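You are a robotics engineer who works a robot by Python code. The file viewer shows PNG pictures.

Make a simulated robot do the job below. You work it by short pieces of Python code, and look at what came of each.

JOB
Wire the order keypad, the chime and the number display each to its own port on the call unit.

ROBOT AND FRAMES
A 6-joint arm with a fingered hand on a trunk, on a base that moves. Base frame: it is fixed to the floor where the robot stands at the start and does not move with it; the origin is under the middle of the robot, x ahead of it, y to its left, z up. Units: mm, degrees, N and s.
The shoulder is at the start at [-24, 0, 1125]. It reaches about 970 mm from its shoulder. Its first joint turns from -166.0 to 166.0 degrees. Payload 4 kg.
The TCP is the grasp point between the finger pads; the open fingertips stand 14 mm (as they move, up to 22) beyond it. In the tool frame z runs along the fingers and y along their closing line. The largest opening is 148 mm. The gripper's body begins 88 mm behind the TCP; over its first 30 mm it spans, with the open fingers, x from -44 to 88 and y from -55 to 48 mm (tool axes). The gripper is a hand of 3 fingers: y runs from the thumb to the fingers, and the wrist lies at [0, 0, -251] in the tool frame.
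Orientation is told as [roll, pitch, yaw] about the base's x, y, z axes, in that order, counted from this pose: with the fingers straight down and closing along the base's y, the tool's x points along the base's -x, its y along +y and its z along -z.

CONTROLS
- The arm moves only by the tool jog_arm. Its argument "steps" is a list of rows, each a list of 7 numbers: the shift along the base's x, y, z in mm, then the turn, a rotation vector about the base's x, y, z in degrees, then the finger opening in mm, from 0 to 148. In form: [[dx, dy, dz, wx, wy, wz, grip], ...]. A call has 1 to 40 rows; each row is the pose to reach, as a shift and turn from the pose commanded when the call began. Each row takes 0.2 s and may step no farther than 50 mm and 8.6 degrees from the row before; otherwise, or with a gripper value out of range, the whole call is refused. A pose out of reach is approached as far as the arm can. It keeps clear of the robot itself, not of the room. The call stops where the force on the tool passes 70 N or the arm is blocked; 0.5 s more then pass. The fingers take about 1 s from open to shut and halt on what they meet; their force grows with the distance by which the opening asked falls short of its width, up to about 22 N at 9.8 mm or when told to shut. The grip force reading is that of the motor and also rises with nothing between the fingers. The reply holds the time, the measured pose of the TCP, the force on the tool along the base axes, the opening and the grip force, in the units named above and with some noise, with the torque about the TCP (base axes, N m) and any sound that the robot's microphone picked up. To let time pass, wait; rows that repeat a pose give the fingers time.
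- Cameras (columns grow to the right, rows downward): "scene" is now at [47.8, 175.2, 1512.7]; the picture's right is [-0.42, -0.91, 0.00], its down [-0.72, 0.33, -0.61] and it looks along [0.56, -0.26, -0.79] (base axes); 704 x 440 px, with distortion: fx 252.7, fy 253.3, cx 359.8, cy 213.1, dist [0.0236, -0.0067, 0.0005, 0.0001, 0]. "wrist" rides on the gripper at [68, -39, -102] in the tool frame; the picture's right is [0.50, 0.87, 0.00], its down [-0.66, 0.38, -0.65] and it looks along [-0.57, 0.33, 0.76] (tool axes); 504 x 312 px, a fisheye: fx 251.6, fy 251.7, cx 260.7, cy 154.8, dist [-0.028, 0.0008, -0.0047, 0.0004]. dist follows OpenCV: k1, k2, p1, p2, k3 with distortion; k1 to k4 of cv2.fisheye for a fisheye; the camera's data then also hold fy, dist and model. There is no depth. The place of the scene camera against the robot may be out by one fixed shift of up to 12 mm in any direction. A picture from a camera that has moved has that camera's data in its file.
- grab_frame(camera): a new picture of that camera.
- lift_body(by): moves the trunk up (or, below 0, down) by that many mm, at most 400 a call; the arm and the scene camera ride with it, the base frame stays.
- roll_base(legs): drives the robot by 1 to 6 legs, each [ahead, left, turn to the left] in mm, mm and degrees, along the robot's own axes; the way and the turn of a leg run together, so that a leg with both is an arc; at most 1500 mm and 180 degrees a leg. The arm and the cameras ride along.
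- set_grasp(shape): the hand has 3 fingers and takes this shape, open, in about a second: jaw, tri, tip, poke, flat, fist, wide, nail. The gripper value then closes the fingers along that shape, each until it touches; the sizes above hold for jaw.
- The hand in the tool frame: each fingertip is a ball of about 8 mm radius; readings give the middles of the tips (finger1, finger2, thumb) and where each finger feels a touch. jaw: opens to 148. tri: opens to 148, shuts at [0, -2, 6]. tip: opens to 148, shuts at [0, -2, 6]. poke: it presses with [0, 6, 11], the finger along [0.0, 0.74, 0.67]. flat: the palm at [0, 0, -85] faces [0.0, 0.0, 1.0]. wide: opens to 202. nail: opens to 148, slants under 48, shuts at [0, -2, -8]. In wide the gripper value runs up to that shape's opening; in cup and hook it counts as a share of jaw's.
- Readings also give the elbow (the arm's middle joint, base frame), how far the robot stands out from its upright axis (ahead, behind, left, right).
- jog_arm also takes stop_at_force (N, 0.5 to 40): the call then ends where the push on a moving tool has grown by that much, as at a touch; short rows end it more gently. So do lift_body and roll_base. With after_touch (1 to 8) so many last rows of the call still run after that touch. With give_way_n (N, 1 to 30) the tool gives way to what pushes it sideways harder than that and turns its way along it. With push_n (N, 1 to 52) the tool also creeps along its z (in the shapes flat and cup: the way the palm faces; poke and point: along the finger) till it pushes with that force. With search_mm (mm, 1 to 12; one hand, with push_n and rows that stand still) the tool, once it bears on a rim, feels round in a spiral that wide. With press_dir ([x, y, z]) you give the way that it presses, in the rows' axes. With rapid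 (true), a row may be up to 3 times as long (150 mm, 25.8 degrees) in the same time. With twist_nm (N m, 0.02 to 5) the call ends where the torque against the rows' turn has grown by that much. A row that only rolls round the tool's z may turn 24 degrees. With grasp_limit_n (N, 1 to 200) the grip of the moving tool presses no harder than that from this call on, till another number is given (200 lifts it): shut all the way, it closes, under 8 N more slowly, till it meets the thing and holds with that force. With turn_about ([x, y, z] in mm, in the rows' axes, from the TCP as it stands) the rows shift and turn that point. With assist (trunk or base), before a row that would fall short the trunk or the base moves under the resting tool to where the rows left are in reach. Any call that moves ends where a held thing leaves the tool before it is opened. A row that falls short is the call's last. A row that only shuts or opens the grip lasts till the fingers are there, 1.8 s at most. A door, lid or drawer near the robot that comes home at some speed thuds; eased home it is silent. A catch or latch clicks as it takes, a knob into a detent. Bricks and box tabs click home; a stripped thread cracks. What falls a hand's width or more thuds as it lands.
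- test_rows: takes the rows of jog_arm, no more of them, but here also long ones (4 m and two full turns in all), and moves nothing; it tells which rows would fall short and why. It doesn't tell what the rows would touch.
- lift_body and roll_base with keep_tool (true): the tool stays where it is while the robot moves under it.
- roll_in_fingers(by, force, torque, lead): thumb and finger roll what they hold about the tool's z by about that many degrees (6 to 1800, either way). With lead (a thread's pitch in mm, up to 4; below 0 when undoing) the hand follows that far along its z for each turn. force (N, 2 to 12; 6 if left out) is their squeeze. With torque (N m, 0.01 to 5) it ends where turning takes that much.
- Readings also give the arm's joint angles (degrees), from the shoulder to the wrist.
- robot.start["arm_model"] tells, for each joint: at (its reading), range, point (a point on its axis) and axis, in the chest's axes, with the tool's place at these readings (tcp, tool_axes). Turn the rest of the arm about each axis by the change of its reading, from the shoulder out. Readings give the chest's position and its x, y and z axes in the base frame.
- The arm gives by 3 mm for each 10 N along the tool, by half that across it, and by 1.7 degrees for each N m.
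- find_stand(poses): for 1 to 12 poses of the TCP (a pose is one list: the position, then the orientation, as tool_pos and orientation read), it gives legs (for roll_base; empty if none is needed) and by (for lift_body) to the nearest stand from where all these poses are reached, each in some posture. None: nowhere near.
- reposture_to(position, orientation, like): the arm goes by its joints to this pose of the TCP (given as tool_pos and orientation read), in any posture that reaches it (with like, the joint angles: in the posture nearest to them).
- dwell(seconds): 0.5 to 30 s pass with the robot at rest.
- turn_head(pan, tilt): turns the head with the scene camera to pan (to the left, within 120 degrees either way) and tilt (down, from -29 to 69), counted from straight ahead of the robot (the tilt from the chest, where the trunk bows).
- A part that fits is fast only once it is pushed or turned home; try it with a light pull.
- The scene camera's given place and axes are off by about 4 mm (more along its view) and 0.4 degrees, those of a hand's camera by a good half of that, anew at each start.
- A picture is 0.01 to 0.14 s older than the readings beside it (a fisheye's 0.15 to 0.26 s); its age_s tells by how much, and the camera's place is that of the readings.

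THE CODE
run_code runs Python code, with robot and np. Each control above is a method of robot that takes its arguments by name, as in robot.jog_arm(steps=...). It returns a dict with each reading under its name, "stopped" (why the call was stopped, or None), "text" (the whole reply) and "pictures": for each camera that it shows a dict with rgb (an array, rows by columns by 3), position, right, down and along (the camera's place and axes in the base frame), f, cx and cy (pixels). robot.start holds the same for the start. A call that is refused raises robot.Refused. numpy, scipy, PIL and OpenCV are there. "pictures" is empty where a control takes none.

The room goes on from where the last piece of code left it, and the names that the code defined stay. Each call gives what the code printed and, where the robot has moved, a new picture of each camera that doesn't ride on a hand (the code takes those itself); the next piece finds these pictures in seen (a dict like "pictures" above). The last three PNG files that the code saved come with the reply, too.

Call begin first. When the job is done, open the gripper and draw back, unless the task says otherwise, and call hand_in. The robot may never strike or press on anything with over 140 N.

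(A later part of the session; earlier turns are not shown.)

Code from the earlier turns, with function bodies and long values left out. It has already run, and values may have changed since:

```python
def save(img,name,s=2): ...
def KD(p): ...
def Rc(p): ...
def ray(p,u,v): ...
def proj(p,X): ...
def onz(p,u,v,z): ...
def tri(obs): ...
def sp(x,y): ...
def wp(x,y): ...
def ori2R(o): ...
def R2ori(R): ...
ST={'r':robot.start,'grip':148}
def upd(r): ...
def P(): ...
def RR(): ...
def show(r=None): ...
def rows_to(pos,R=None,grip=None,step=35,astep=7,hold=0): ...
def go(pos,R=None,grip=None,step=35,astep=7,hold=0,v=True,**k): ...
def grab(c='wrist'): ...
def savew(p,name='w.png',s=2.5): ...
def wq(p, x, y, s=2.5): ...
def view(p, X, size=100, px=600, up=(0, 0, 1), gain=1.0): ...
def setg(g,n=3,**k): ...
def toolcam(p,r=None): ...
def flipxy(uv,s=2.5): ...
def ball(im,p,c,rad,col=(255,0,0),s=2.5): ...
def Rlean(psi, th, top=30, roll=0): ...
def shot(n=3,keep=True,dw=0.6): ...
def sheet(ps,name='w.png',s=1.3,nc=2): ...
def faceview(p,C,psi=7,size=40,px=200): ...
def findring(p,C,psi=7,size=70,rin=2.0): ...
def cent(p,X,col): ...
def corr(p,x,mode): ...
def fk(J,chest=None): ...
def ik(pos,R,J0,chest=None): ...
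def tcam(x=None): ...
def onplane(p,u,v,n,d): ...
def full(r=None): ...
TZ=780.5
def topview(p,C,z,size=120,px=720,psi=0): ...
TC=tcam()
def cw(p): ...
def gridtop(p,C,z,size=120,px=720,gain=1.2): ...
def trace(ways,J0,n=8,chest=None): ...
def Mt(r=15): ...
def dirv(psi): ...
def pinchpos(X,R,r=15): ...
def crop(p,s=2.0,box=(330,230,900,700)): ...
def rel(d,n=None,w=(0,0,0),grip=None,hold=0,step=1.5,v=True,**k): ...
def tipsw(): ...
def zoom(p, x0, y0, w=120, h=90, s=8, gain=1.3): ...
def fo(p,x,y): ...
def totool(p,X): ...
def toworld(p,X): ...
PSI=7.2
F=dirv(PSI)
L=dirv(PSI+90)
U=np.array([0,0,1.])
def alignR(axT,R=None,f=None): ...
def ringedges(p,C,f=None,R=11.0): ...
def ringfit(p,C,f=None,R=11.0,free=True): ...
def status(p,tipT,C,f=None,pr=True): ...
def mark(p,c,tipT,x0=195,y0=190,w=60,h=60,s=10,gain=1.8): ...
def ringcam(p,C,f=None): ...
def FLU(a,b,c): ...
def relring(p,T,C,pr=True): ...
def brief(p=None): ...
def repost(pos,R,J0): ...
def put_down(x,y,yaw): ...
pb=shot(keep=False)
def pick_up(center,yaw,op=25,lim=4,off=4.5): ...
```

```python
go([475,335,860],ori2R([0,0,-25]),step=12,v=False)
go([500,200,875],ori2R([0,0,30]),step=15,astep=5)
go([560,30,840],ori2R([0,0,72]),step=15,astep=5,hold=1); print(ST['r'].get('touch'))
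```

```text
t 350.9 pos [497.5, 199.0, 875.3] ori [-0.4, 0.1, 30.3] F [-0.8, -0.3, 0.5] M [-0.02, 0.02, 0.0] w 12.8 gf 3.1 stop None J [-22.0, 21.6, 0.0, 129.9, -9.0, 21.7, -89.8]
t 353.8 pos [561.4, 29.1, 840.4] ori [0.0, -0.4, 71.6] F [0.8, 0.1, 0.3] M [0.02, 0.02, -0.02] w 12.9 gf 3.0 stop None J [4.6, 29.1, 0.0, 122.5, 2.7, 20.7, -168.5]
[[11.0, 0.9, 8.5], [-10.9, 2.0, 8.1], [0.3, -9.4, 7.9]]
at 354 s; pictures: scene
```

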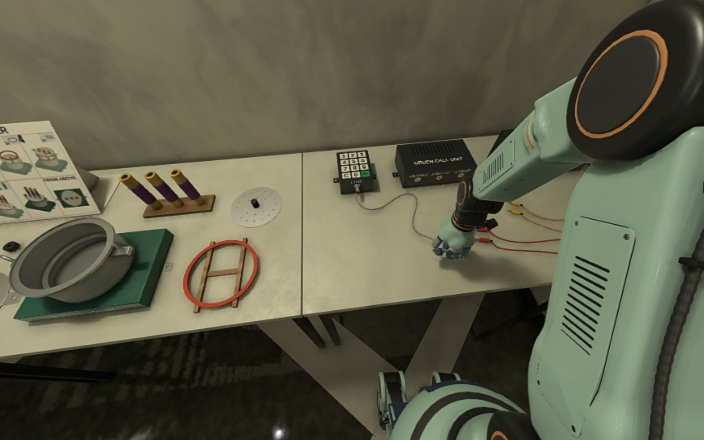

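```python
go([535,-10,830],ori2R([0,0,66]),step=12,v=False)
put_down(535,-10,66)
go([535,-10,870],ori2R([0,0,-20]),grip=40,astep=8,v=False)
go([535,-10,826],ori2R([0,0,-114]),astep=8,hold=2)
pb=shot(keep=False)
save(gridtop(cw(pb),[535,-10],TZ+5.5,80,560,1.5),'t.png',1)
```

```text
down z 795.1 3.5
t 368.4 pos [535.0, -9.6, 826.7] ori [0.2, 0.1, -113.9] F [0.2, 0.7, -0.5] M [0.0, 0.0, -0.03] w 39.5 gf 0.0 stop None J [10.3, 29.7, 0.0, 126.3, 5.0, 16.2, 9.1]
at 369 s; pictures: scene, t.png
```

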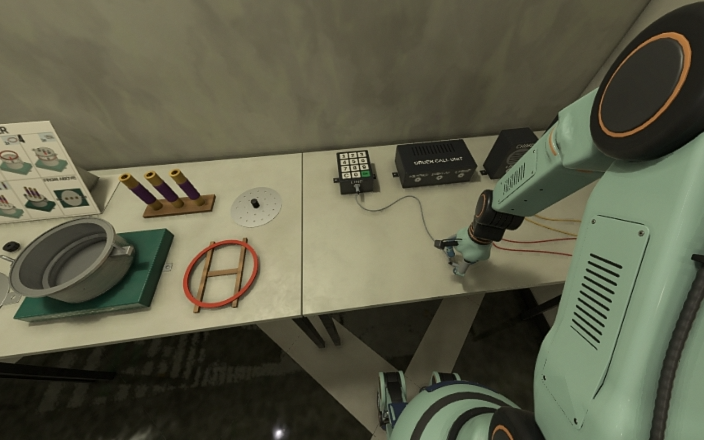

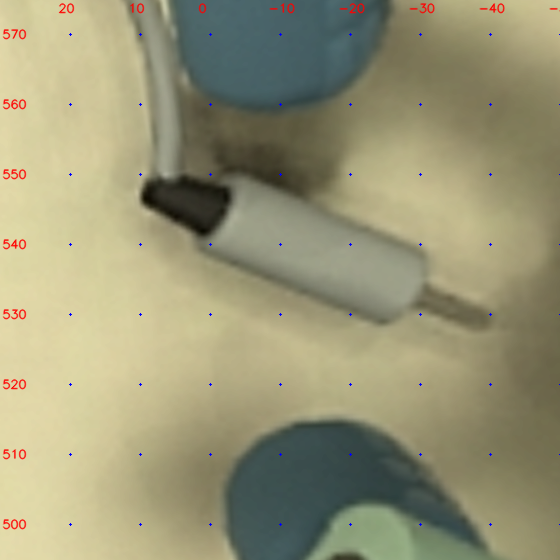

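```python
def pick_up(center,yaw,opp=-90,op=25,lim=4,off=4.5):
    Rv=ori2R([0,0,yaw]); Cc=np.array([center[0],center[1],0])-off*dirv(180+yaw-opp)
    go([Cc[0],Cc[1],826],Rv,grip=op,hold=1,step=10,v=False)
    go([Cc[0],Cc[1],815],Rv,hold=1,step=5,v=False)
    go([Cc[0],Cc[1],807],Rv,hold=1,step=4,v=False)
    rel([0,0,-18],step=2,stop_at_force=3,v=False); z=P()[2]
    pa=shot(keep=False,n=1)
    rel([0,0,-1],n=1,grip=0,hold=5,grasp_limit_n=lim,v=False)
    pb=shot(keep=False,n=1)
    rel([0,0,14],step=3,hold=1,v=False); st=ST['r']['stopped']
    pc=shot(keep=False,n=1)
    r=ST['r']; print('touch z',z,'w',r['gripper_width'],'gf',r['gripper_force'],r['fingertips'],r.get('touch'),st)
    save(np.hstack([np.clip(crop(q,1.0,(420,300,800,640))*1.4,0,255) for q in(pa,pb,pc)]),'w.png',1)
pick_up([539.1,-13.1],-170.4,opp=30)
```

```text
touch z 795.8 w 13.8 gf 4.2 [[12.8, 7.2, 6.2], [-12.8, 6.9, 5.0], [0.2, -13.1, 5.8]] [[8.4, 4.3, 8.4], [-6.9, 5.5, 7.4], [4.9, -9.1, 7.1]] None
at 380 s; pictures: scene, w.png
```

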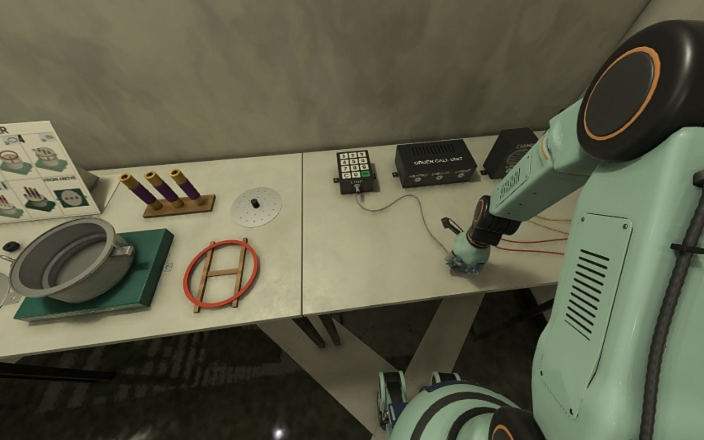

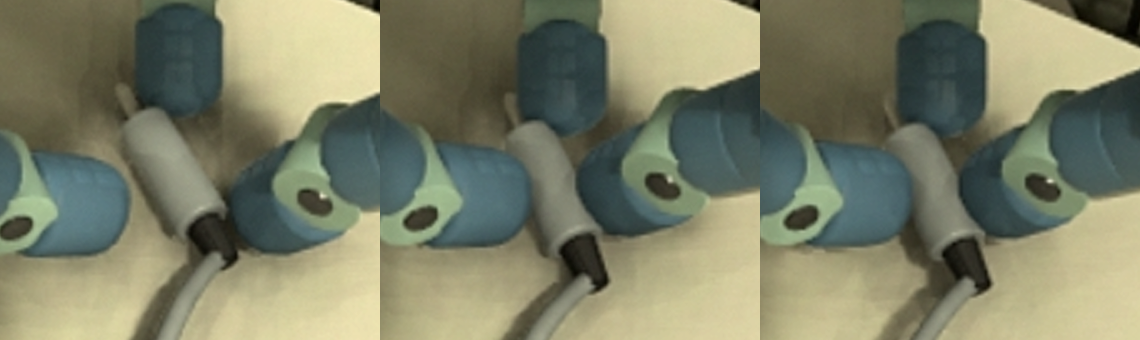

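```python
go([545,-20,850],ori2R([0,0,-150]),step=12,v=False)
go([600,-20,880],ori2R([0,0,-80]),step=12,astep=5,v=False)
go([715,52,835],ori2R([0,0,-52.8]),step=12,astep=5,hold=1); print(ST['r'].get('touch'))
pb=shot(keep=False,n=1); savew(pb,s=1.6)
```

```text
t 387.6 pos [714.6, 51.1, 832.9] ori [0.2, -0.4, -52.8] F [0.2, -0.8, -1.4] M [0.0, -0.01, -0.01] w 13.9 gf 4.4 stop None J [1.1, 43.5, 0.0, 89.8, -0.1, 38.6, -38.0]
[[8.5, 4.4, 8.2], [-7.3, 5.9, 6.9], [4.9, -9.2, 7.8]]
at 388 s; pictures: scene, w.png
```

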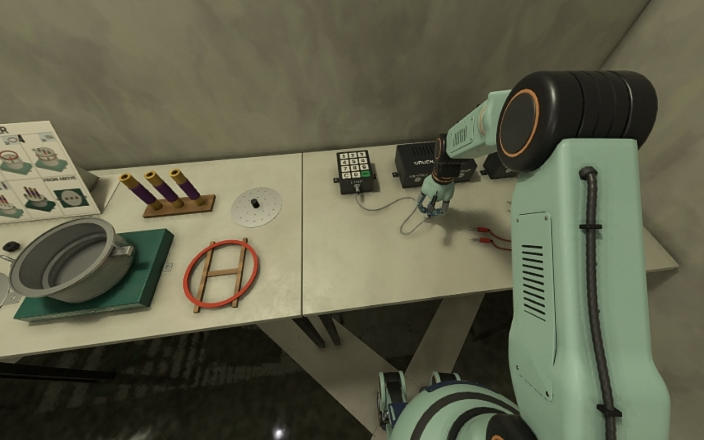

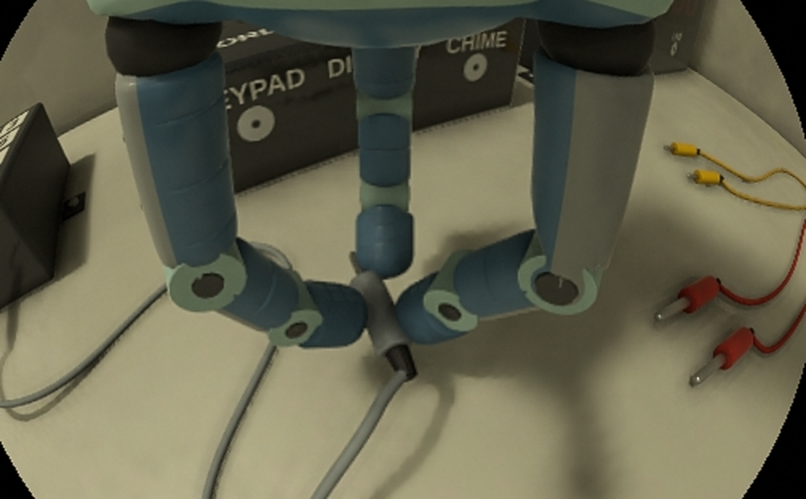

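```python
go([728,25,825],ori2R([0,0,-52.8]),step=8,v=False)
put_down(728,25,-52.8)
go([690,25,950],ori2R([0,0,-100]),grip=24,v=False)
Rg=Rlean(PSI,55,roll=2.5)
repost([720,28,940],Rg,[2,30,0,125,-12,-45,64])
G=np.array([721,29,TZ+5.5])
go(pinchpos(G+[0,0,45],Rg,13),Rg,hold=1,step=25,v=False)
go(pinchpos(G+[0,-8,20],Rg,13),Rg,hold=2,step=8)
pb=shot(keep=False)
save(gridtop(cw(pb),[722,29],TZ+5.5,90,630,1.4),'t.png',1)
```

```text
down z 794.9 3.8
ik [ 10.17  27.73   0.   129.65 -24.8  -41.54  72.2 ] 0.0
t 401.2 pos [719.1, 28.4, 940.8] ori [33.0, 47.2, -129.4] F [-0.2, -0.1, 0.7] M [-0.02, -0.01, 0.03] w 23.6 gf 0.1 stop None J [10.1, 27.7, 0.0, 129.8, -24.8, -41.9, 72.3]
t 403.9 pos [720.9, 21.3, 814.2] ori [32.9, 46.7, -129.3] F [0.3, -0.1, -0.4] M [0.02, -0.01, 0.01] w 23.6 gf 0.0 stop None J [10.6, 48.0, 0.0, 123.4, -20.4, -54.4, 64.9]
at 405 s; pictures: scene, t.png
```

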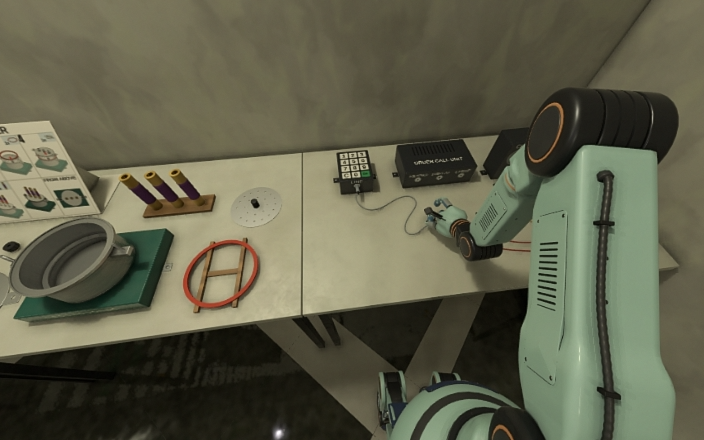

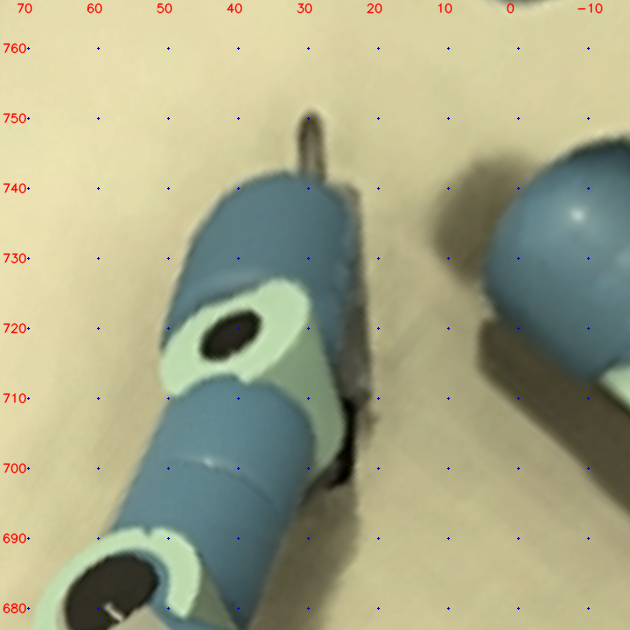

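```python
G=np.array([715,27.5,TZ+5.5]); Rg=Rlean(3.5,55,roll=2.5)
go(pinchpos(G+[0,2,14],Rg,13),Rg,hold=2,step=4)
pb=shot(keep=False)
save(gridtop(cw(pb),[718,29],TZ+5.5,90,630,1.4),'t.png',1)
```

```text
t 405.6 pos [712.6, 27.8, 809.5] ori [32.6, 47.0, -133.8] F [0.2, -0.3, 0.5] M [-0.01, 0.01, -0.05] w 23.6 gf 0.1 stop None J [7.8, 48.8, 0.0, 125.0, -13.2, -56.5, 64.2]
at 406 s; pictures: scene, t.png
```

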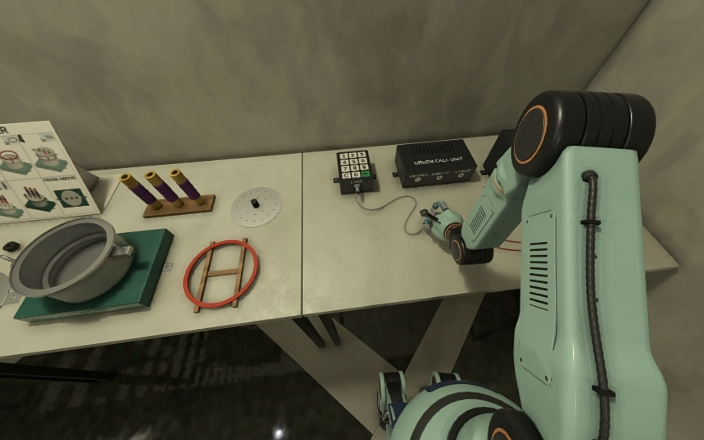

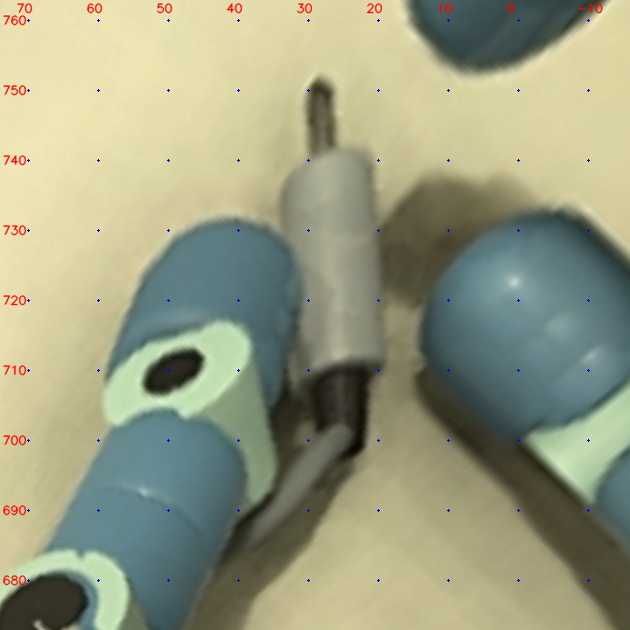

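```python
def lean_pick(tipxy,psi,back=36,rad=5.5,lim=3,op=(20,16.5),rr=13,th=55,dz=-1.2):
    G=np.array([tipxy[0],tipxy[1],TZ+5.5])-dirv(psi)*back; Rg=Rlean(psi,th,roll=2.5)
    go(pinchpos(G+[0,0,13],Rg,rr),Rg,hold=1,step=3,v=False)
    go(pinchpos(G+[0,0,9],Rg,rr),Rg,hold=2,step=3,grip=op[0],v=False)
    rel([0,0,0],grip=op[1],hold=2,v=False)
    rel([0,0,-10],step=1,stop_at_force=3,v=False); print('touch',P(),ST['r'].get('touch'))
    pa=shot(keep=False,n=1)
    rel([0,0,dz],n=1,grip=0,hold=5,grasp_limit_n=lim,v=False)
    pb=shot(keep=False)
    rel([0,0,8],step=2,hold=1,v=False); st=ST['r']['stopped']
    r=ST['r']; print('gf',r['gripper_force'],r['fingertips'],r.get('touch'),st)
    if st is None: rel([0,0,30],step=5,hold=1,v=False)
    pc=shot(keep=False); r=ST['r']; print('gf',r['gripper_force'],r['fingertips'],r.get('touch'))
    save(np.hstack([zoom(q,205,135,80,105,6) for q in(pa,pb,pc)]),'z.png',1)
    return pa,pb,pc
pa,pT,pd=lean_pick([751.7,28.3],3.8)
```

```text
touch [713.6  24.2 798.6] [None, [-21.5, 7.5, 9.9], None]
gf 3.9 [[2.9, 2.0, 3.8], [-10.5, 8.2, 5.4], [-0.6, -12.9, 5.8]] [[-2.4, 0.5, 6.4], [-9.3, 2.0, 5.6], [-3.5, -7.5, 6.3]] None
gf 2.6 [[2.9, 2.0, 3.8], [-10.5, 8.2, 5.4], [-0.6, -12.9, 5.8]] [[-2.0, -1.0, 7.5], [-9.2, 2.0, 6.3], [-4.1, -8.5, 7.4]]
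at 418 s; pictures: scene, z.png
```

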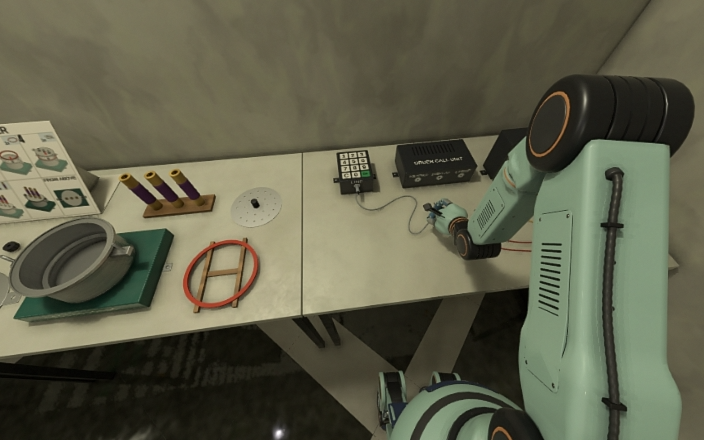

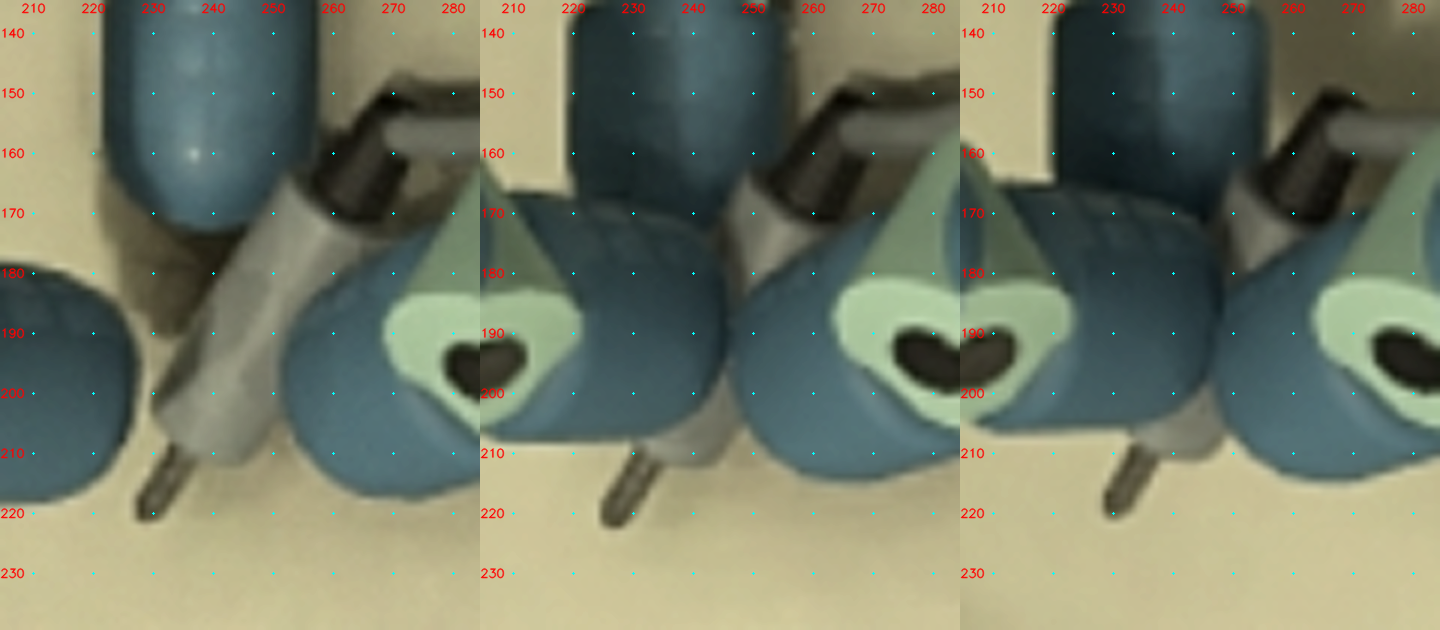

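```python
def onsphere(p,u,v,c,Rr,near):
    o,d=ray(p,u,v); b=(o-c)@d; disc=b*b-((o-c)@(o-c)-Rr*Rr)
    if disc<0: return o-d*b
    s=[o+d*(-b+sg*np.sqrt(disc)) for sg in(-1,1)]
    return min(s,key=lambda x:np.linalg.norm(x-near))
def inhand(pT,t0,r0,t1,r1,psi,rad=5.5,lift=1.0):
    tipW=onz(*fo(cw(pT),*t0),TZ+rad); relW=onz(*fo(cw(pT),*r0),TZ+rad+lift)
    Ln=np.linalg.norm(tipW-relW); print('len',Ln,'psi',np.degrees(np.arctan2(*(tipW-relW)[[1,0]])))
    tip0=totool(pT,tipW); rel0=totool(pT,relW); lat=pT['tR'].T@dirv(psi+90)
    relT=onplane(*fo(TC,*r1),lat,lat@rel0); ta=onplane(*fo(TC,*t1),lat,lat@tip0); tb=onsphere(*fo(TC,*t1),relT,Ln,tip0)
    print('tip0',tip0,'plane',ta,'sphere',tb,'dirs',pT['tR']@(ta-relT),pT['tR']@(tb-relT))
    return (ta+tb)/2,relT,lat
tipT,relT,lat=inhand(pT,(227.2,220),(266,152.5),(230.6,218.3),(267,152.7),3.8)
axT=(tipT-relT)/np.linalg.norm(tipT-relT); print(RR()@axT)
Ri=alignR(axT); C=np.array([846,72,827.])
go(C-F*50-Ri@tipT,Ri,step=8,hold=1,v=False)
p1=shot(keep=False); C,d=status(p1,tipT,C)
go(C-F*16-Ri@tipT,Ri,step=5,hold=1,v=False)
p2=shot(keep=False); C,d=status(p2,tipT,C); print(ST['r'].get('touch'))
save(np.hstack([zoom(p1,205,135,80,100,6),mark(p2,C,tipT)]),'z.png',1)
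```

```text
len 50.457842998911275 psi 9.180486696990094
tip0 [10.42  4.09 35.6 ] plane [ 8.26  2.96 35.79] sphere [ 7.52  3.5  37.61] dirs [48.49  7.96 -2.18] [49.8   7.27 -3.56]
[ 0.99  0.15 -0.06]
ring [848.13  73.95 826.4 ] 60 0.08 hole-tip fwd/left/up [53.32  0.19 -0.42]
ring [848.29  72.68 826.75] 60 0.12 hole-tip fwd/left/up [15.7  -0.86  0.25]
[[-2.3, -1.7, 5.4], [-9.4, 1.7, 6.2], [-4.2, -7.2, 7.7]]
at 423 s; pictures: scene, z.png
```

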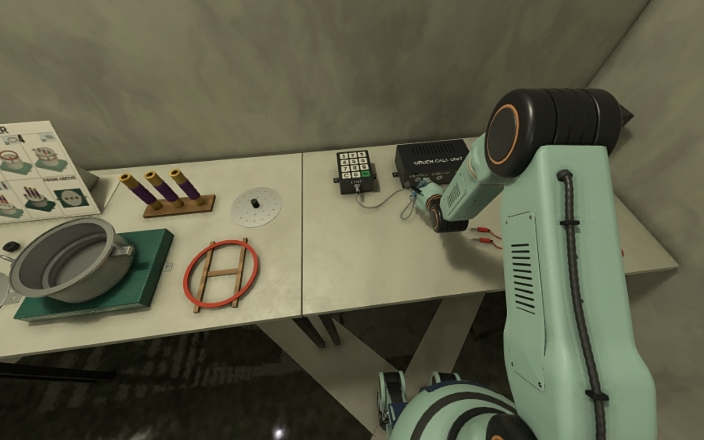

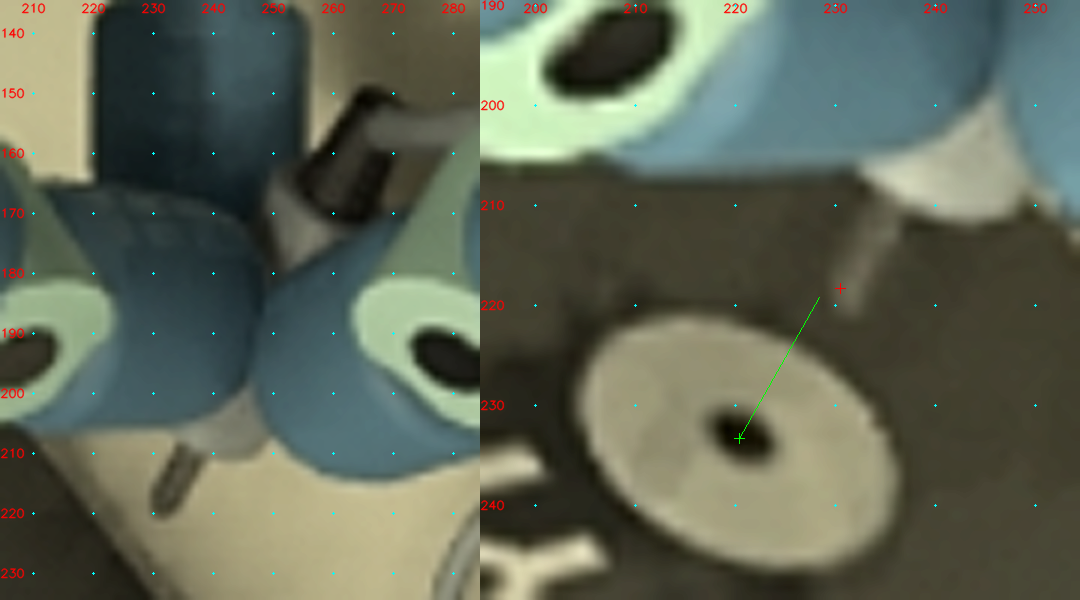

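```python
def retip(x,y):
    global tipT
    a=onplane(*fo(TC,x,y),lat,lat@tipT); b=onsphere(*fo(TC,x,y),relT,np.linalg.norm(tipT-relT),tipT); tipT=(a+b)/2; print('tipT',tipT)
retip(231.6,218.3)
C,d=status(p2,tipT,C)
rel(d-F*6,step=2,hold=1,v=False)
p3=shot(keep=False); C,d=status(p3,tipT,C)
save(mark(p3,C,tipT),'z.png',1)
```

```text
tipT [ 7.35  2.86 37.26]
ring [848.29  72.68 826.75] 60 0.12 hole-tip fwd/left/up [15.56 -0.94  1.11]
ring [848.44  73.1  827.64] 58 0.1 hole-tip fwd/left/up [5.52 1.42 0.09]
at 425 s; pictures: scene, z.png
```

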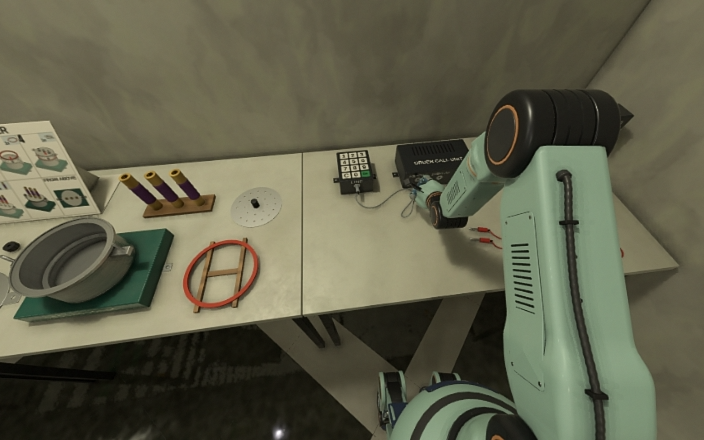

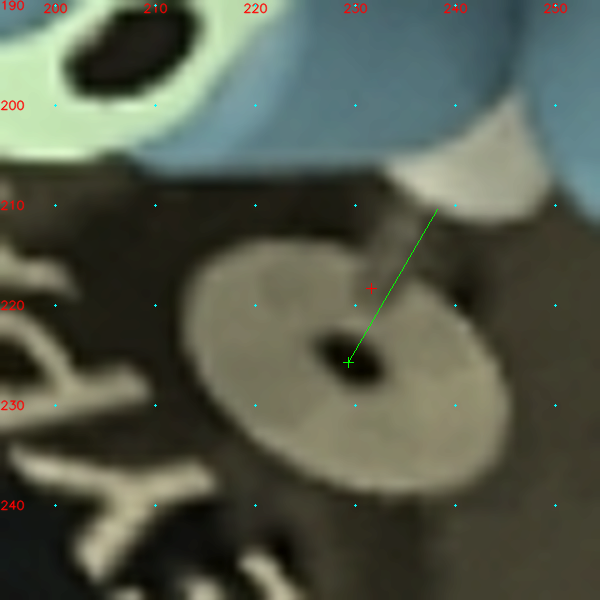

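```python
def servo(gap=3.5,n=5,tol=0.45):
    global C
    for i in range(n):
        p=shot(keep=False,n=2,dw=.5); C,d=status(p,tipT,C)
        e=d-F*(d@F)
        if np.linalg.norm(e)<tol and abs(d@F-gap)<1.2: break
        rel(e*0.85+F*max(0,(d@F-gap))*0.7,step=1.5,hold=1,v=False)
    return p
retip(232,218.3)
p4=servo()
save(mark(p4,C,tipT),'z.png',1)
```

```text
tipT [ 7.13  2.71 37.49]
ring [848.46  73.26 827.58] 58 0.11 hole-tip fwd/left/up [5.5  1.38 0.38]
ring [847.26  73.94 826.39] 58 0.17 hole-tip fwd/left/up [4.56 0.33 0.29]
at 427 s; pictures: scene, z.png
```

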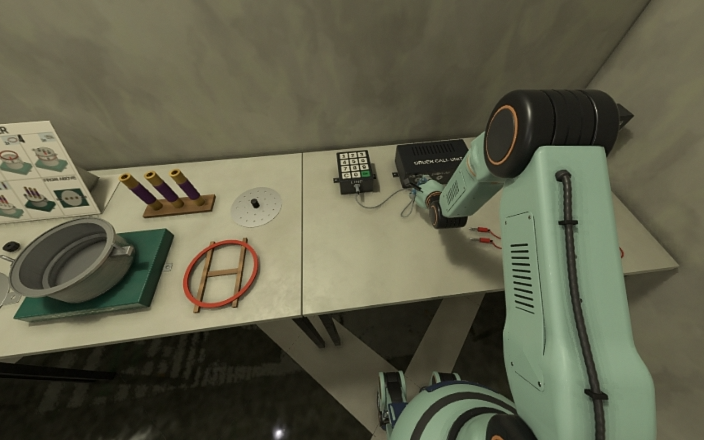

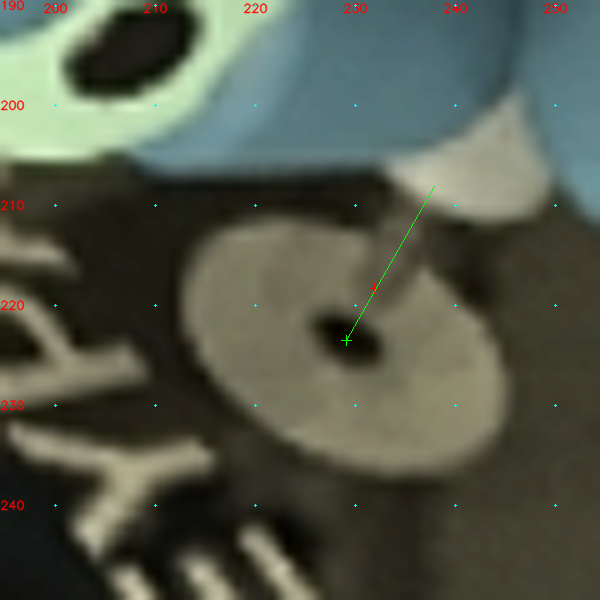

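```python
def fstat(p):
    c,n,e=ringfit(cw(p),C,free=False); d=c-toworld(p,tipT); f=np.array(ST['r']['mean force'])
    print('n',n,'hole-tip',np.array([d@F,d@L,d[2]]),'force',np.array([f@F,f@L,f[2]]),ST['r'].get('touch')); return c
rel(F*4.5+FLU(0,.2,.2),step=0.5,stop_at_force=1.8,v=False); print(ST['r']['stopped'])
p5=shot(keep=False,n=2); c5=fstat(p5)
rel(F*3.5,step=0.5,stop_at_force=1.8,v=False); print(ST['r']['stopped'])
p6=shot(keep=False,n=2); c6=fstat(p6)
save(np.hstack([mark(p5,c5,tipT,200,190,60,55),mark(p6,c6,tipT,200,190,60,55)]),'z.png',1)
```

```text
stopped in row 6: the held thing left the tool; the commanded pose is now the measured one
n 47 hole-tip [2.33 0.21 0.67] force [-0.05 -0.1  -0.11] None
None
n 42 hole-tip [-1.37  0.8   1.31] force [ 0.22  0.07 -0.14] None
at 431 s; pictures: scene, z.png
```

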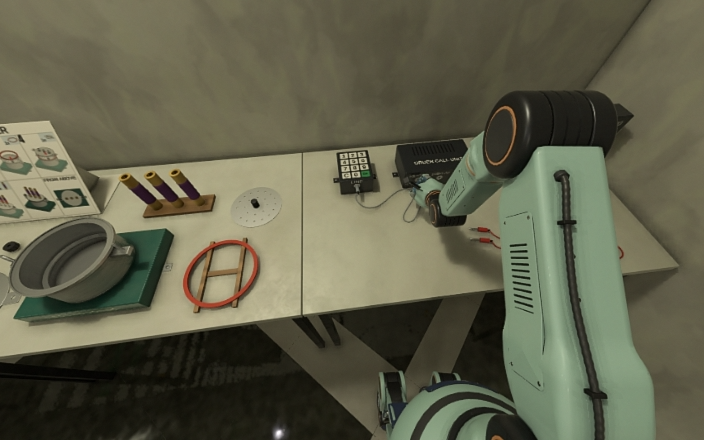

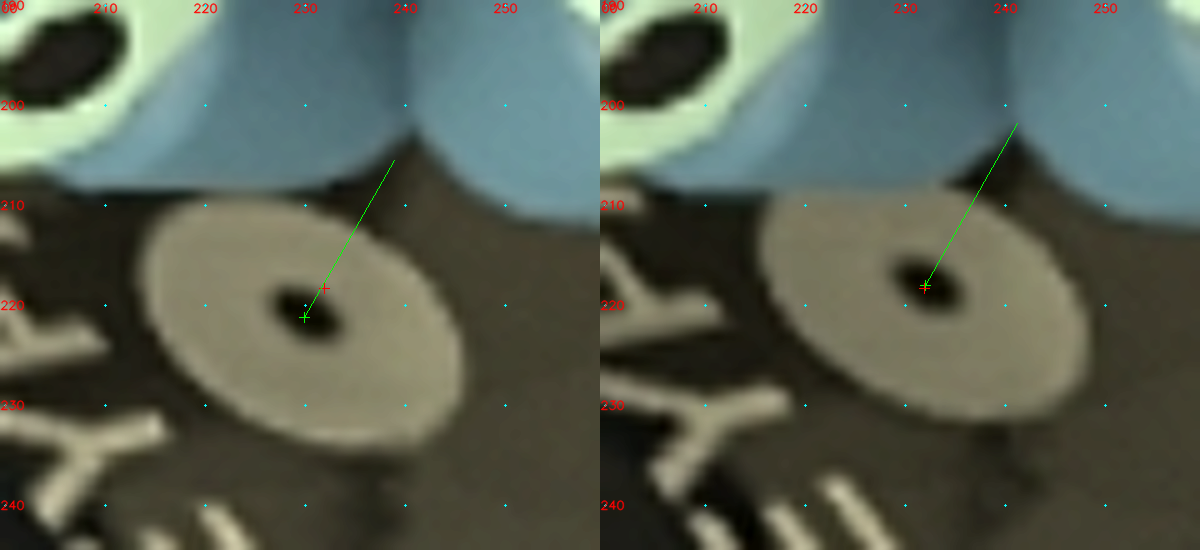

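```python
rel(-F*45+U*25,step=10,grip=70,hold=3,v=False)
pb=shot(keep=False); show()
savew(pb,s=1.6); save(gridtop(cw(pb),[790,70],TZ+5.5,160,640,1.4),'t.png',1)
```

```text
t 433.8 pos [767.9, 64.8, 863.7] ori [35.6, 49.4, -132.7] F [0.4, 0.3, 0.3] M [-0.02, 0.03, -0.02] w 69.6 gf 0.1 stop None J [1.6, 42.8, 0.0, 120.2, -6.3, -48.8, 64.9]
at 434 s; pictures: scene, w.png, t.png
```

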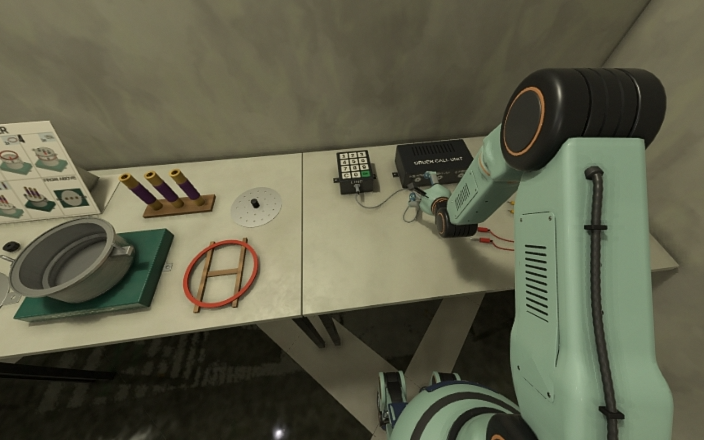

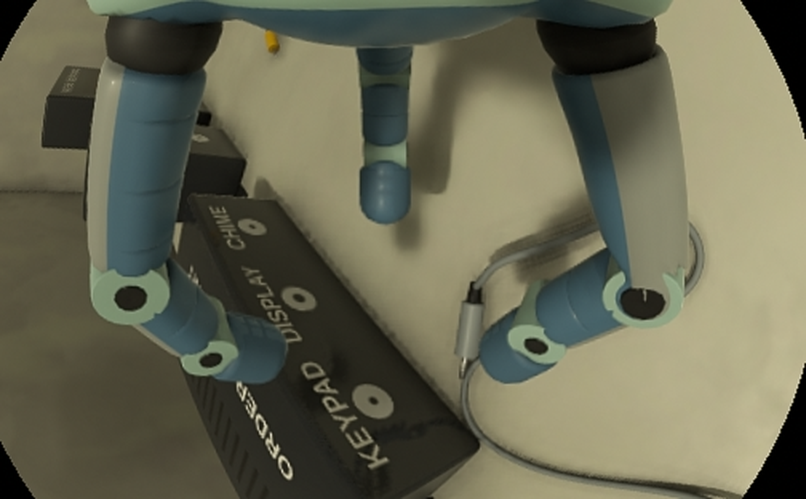

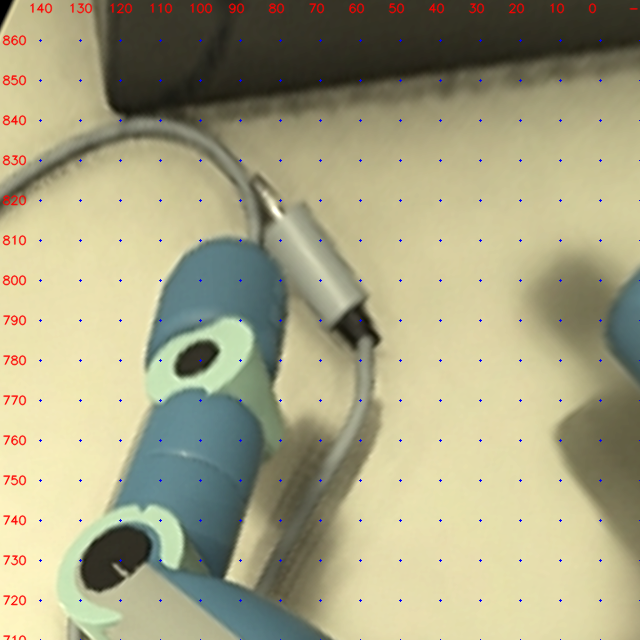

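```python
go([720,70,950],Rlean(PSI,55),step=25,v=False)
repost([680,130,950],ori2R([0,0,-23]),[-8,30,0,90,-2,50,-58])
go([690,140,900],ori2R([0,0,-23]),grip=148,hold=3,v=False)
pb=shot(keep=False)
s=grab('scene')
save(gridtop(cw(pb),[750,160],TZ+2,300,900,1.2),'t.png',1)
```

```text
ik [ -7.4   28.72   0.    95.49  -1.33  48.16 -58.59] 0.0
t 437.8 pos [680.4, 130.1, 948.8] ori [0.2, -0.1, -22.9] F [0.1, -0.8, 0.9] M [-0.01, 0.0, 0.0] w 69.5 gf 0.2 stop None J [-7.5, 28.6, 0.0, 95.7, -1.4, 47.9, -58.6]
at 440 s; pictures: scene, t.png
```

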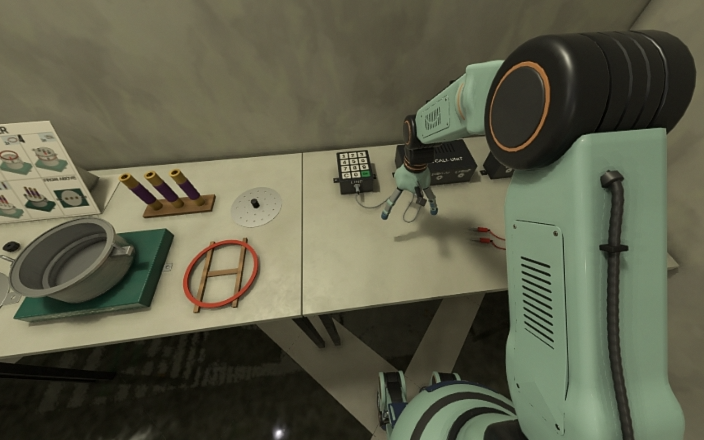

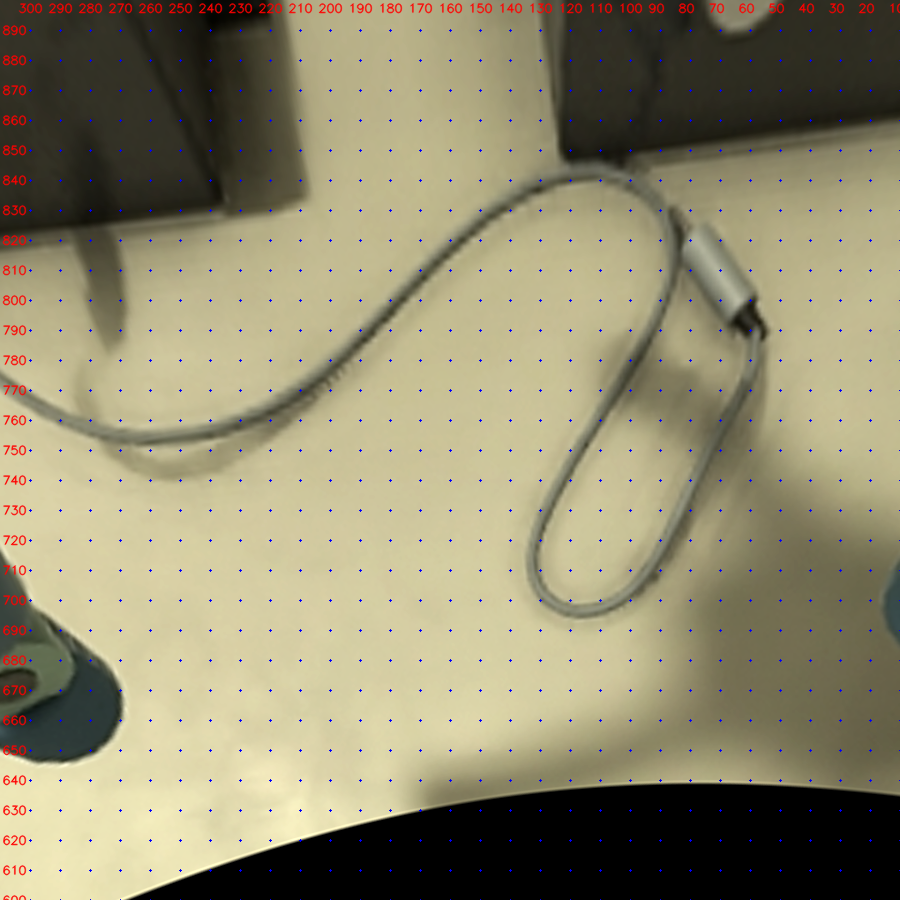

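```python
Rv=ori2R([0,0,-23])
go([760,190,900],Rv,grip=3,hold=3,v=False)
go([812,196,860],Rv,step=15,hold=1,v=False)
go([812,196,812],Rv,step=8,hold=1,stop_at_force=4)
rel([0,0,-22],step=2,stop_at_force=2.5)
pa=shot(keep=False,n=1)
rel([-90,-12,0],step=8,push_n=1.5)
pb=shot(keep=False,n=1)
sheet([pa,pb],s=1.3)
```

```text
t 445.6 pos [812.1, 194.7, 812.9] ori [0.0, 0.0, -23.1] F [-0.5, -0.5, -0.2] M [-0.02, -0.01, 0.03] w 47.2 gf 0.1 stop None J [-11.3, 62.2, 0.0, 53.1, -1.8, 57.3, -54.7]
time_s: 448.1 | tool_pos: [810.8, 193.8, 796.0] | orientation: [-0.1, 0.0, -23.1] | wrist_force: [0.0, 0.6, 0.1] | moment: [0.0, -0.03, 0.0] | gripper_width: 11.6 | gripper_force: 2.8 | fingertips: [[5.6, 2.8, 5.2], [-6.6, 3.2, 4.6], [0.6, -15.9, 4.1]] | joint angles: [-11.2, 63.8, 0.0, 52.4, -1.9, 56.3, -54.7] | stopped in row 10: the force on the tool changed by as much as was asked; the commanded pose now lies on the row's line, as far along as the tool got
time_s: 451.7 | tool_pos: [722.0, 184.0, 796.4] | orientation: [0.0, -0.1, -23.1] | wrist_force: [-0.4, -0.2, 3.4] | moment: [-0.02, -0.01, 0.01] | gripper_width: 3.6 | gripper_force: 0.1 | fingertips: [[7.8, 4.6, 6.2], [-8.2, 5.4, 5.6], [0.3, -9.0, 5.6]] | joint angles: [-11.8, 50.3, 0.0, 82.9, -2.6, 39.2, -53.1]
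at 452 s; pictures: scene, w.png
```

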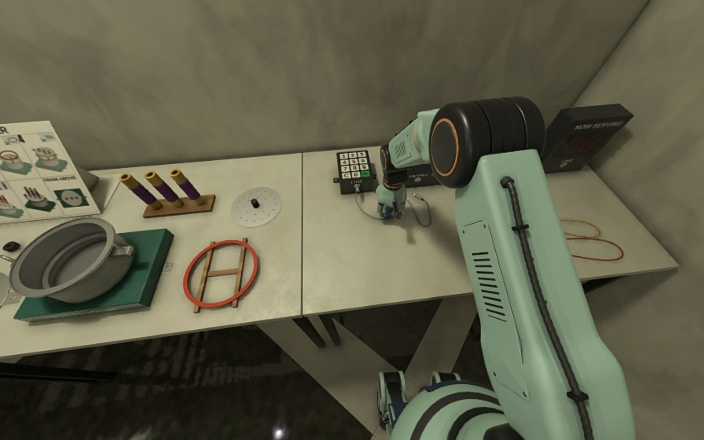

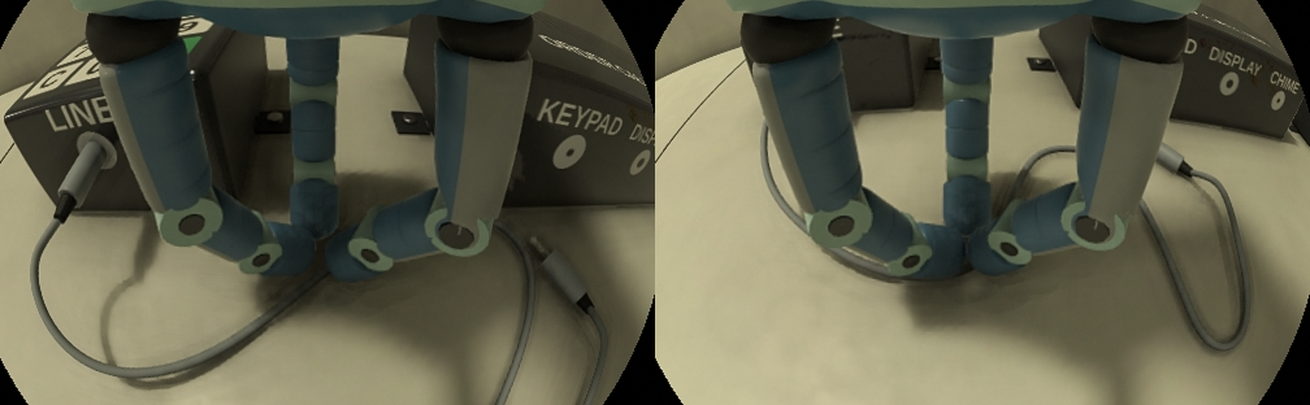

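```python
rel([-135,-12,0],step=8,push_n=1.5,v=False); show()
rel([0,0,4],n=2,grip=22,hold=2,grasp_limit_n=200,v=False)
rel([0,0,50],step=10,v=False)
go([640,110,900],Rv,grip=148,hold=3,v=False)
pb=shot(keep=False)
save(gridtop(cw(pb),[720,150],TZ+2,320,640,1.2),'t.png',1)
```

```text
t 456.2 pos [585.2, 170.1, 800.4] ori [0.2, -0.2, -23.1] F [-0.4, 0.1, -0.3] M [0.01, -0.01, -0.03] w 2.2 gf 0.1 stop None J [-13.8, 37.6, 0.0, 114.3, -5.2, 20.4, -48.3]
at 461 s; pictures: scene, t.png
```

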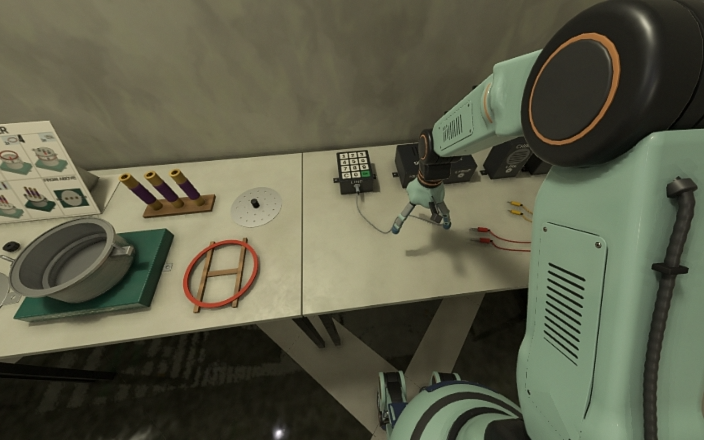

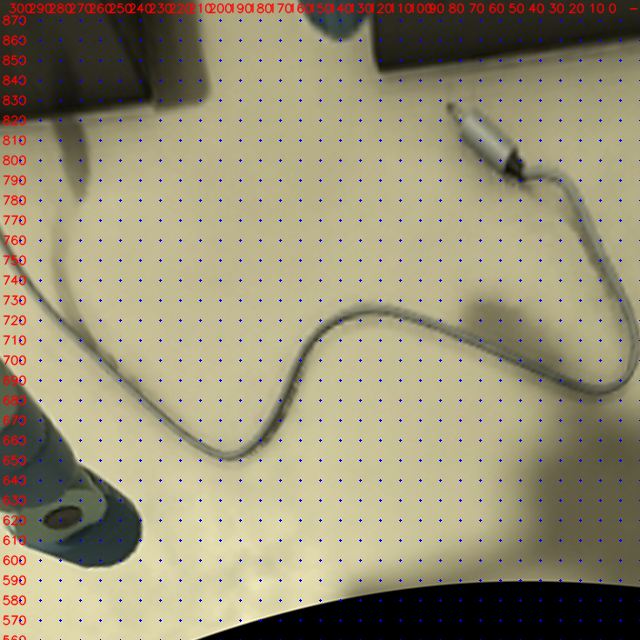

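```python
go([700,60,950],ori2R([0,0,-70]),grip=24,v=False)
Rg=Rlean(47,55,roll=2.5)
repost([770,40,940],Rg,[15,35,0,115,-70,-45,80])
G=np.array([803,59,TZ+5.5])
go(pinchpos(G+[0,0,50],Rg,13),Rg,hold=1,step=25,v=False)
go(pinchpos(G+[0,0,15]+dirv(137)*2,Rg,13),Rg,hold=2,step=6)
pb=shot(keep=False)
save(gridtop(cw(pb),[805,60],TZ+5.5,90,630,1.4),'t.png',1)
```

```text
ik [ 19.98  39.11   0.   101.16 -92.47 -52.01 103.73] 0.0
t 465.5 pos [769.4, 38.6, 940.7] ori [33.2, 47.0, -89.8] F [-0.2, -0.2, 0.0] M [-0.01, 0.01, -0.02] w 23.6 gf 0.1 stop None J [20.0, 39.1, 0.0, 101.2, -92.2, -51.9, 103.6]
t 468.6 pos [800.9, 58.8, 807.8] ori [33.0, 47.0, -89.7] F [1.0, -0.4, 0.1] M [-0.04, 0.01, 0.0] w 23.6 gf 0.1 stop None J [16.5, 57.6, 0.0, 89.5, -84.1, -50.2, 95.0]
at 469 s; pictures: scene, t.png
```

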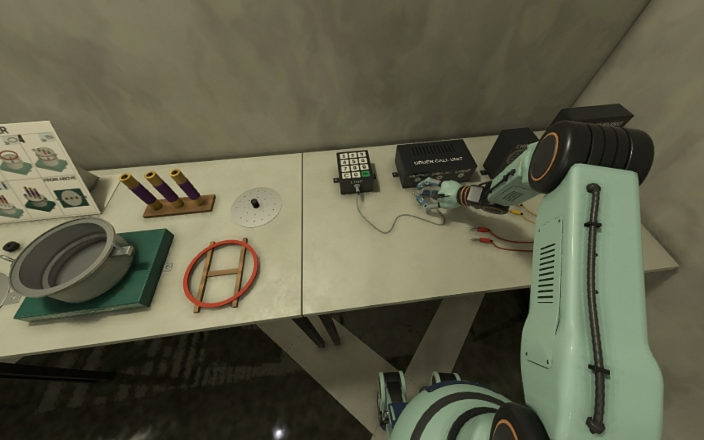

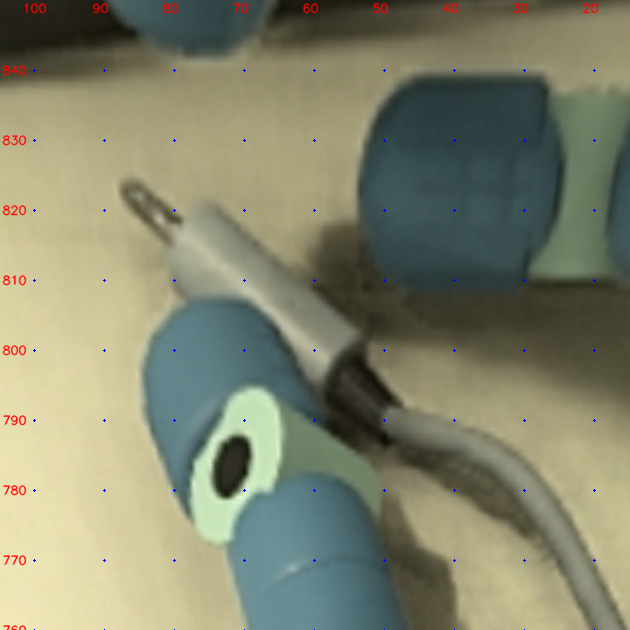

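```python
def lean_pick(tipxy,psi,back=36,lim=3,g=10,op=(20,16.5),rr=13,th=55,dz=-1.2,wait=8):
    G=np.array([tipxy[0],tipxy[1],TZ+5.5])-dirv(psi)*back; Rg=Rlean(psi,th,roll=2.5)
    go(pinchpos(G+[0,0,13],Rg,rr),Rg,hold=1,step=3,v=False)
    go(pinchpos(G+[0,0,9],Rg,rr),Rg,hold=2,step=3,grip=op[0],v=False)
    rel([0,0,0],grip=op[1],hold=2,v=False)
    rel([0,0,-10],step=1,stop_at_force=3,v=False); print('touch',P(),ST['r'].get('touch'))
    rel([0,0,dz],n=1,grip=g,hold=5,grasp_limit_n=lim,v=False)
    pb=shot(keep=False); r=ST['r']; print('w',r['gripper_width'],'gf',r['gripper_force'],r['fingertips'],r.get('touch'))
    rel([0,0,9],step=2,hold=1,v=False); st=ST['r']['stopped']
    pc=shot(keep=False); r=ST['r']; print('w',r['gripper_width'],'gf',r['gripper_force'],r['fingertips'],r.get('touch'),st)
    pd=shot(keep=False,dw=wait); r=ST['r']; print('w',r['gripper_width'],'gf',r['gripper_force'],r['fingertips'],r.get('touch'))
    save(np.hstack([zoom(q,205,135,80,105,6) for q in(pb,pc,pd)]),'z.png',1)
    return pb,pc,pd
pT,pc,pd=lean_pick([824.2,87.3],47.3)
```

```text
touch [800.7  59.8 798.1] [None, [-21.1, 6.9, 11.6], [-5.0, -17.1, 14.8]]
w 13.5 gf 2.6 [[8.7, 5.6, 4.2], [-11.1, 8.1, 5.3], [-0.7, -13.6, 4.9]] [None, [-9.7, 1.8, 5.8], [-4.0, -8.6, 6.5]]
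w 13.5 gf 3.2 [[8.7, 5.6, 4.2], [-12.1, 8.9, 4.7], [-0.5, -13.0, 6.2]] [None, [-9.9, 1.2, 6.0], [-5.0, -8.8, 7.2]] None
w 13.5 gf 3.1 [[8.7, 5.6, 4.2], [-12.1, 8.9, 4.7], [-0.5, -13.0, 6.2]] [None, [-9.1, 0.5, 6.3], [-5.4, -9.5, 7.7]]
at 486 s; pictures: scene, z.png
```

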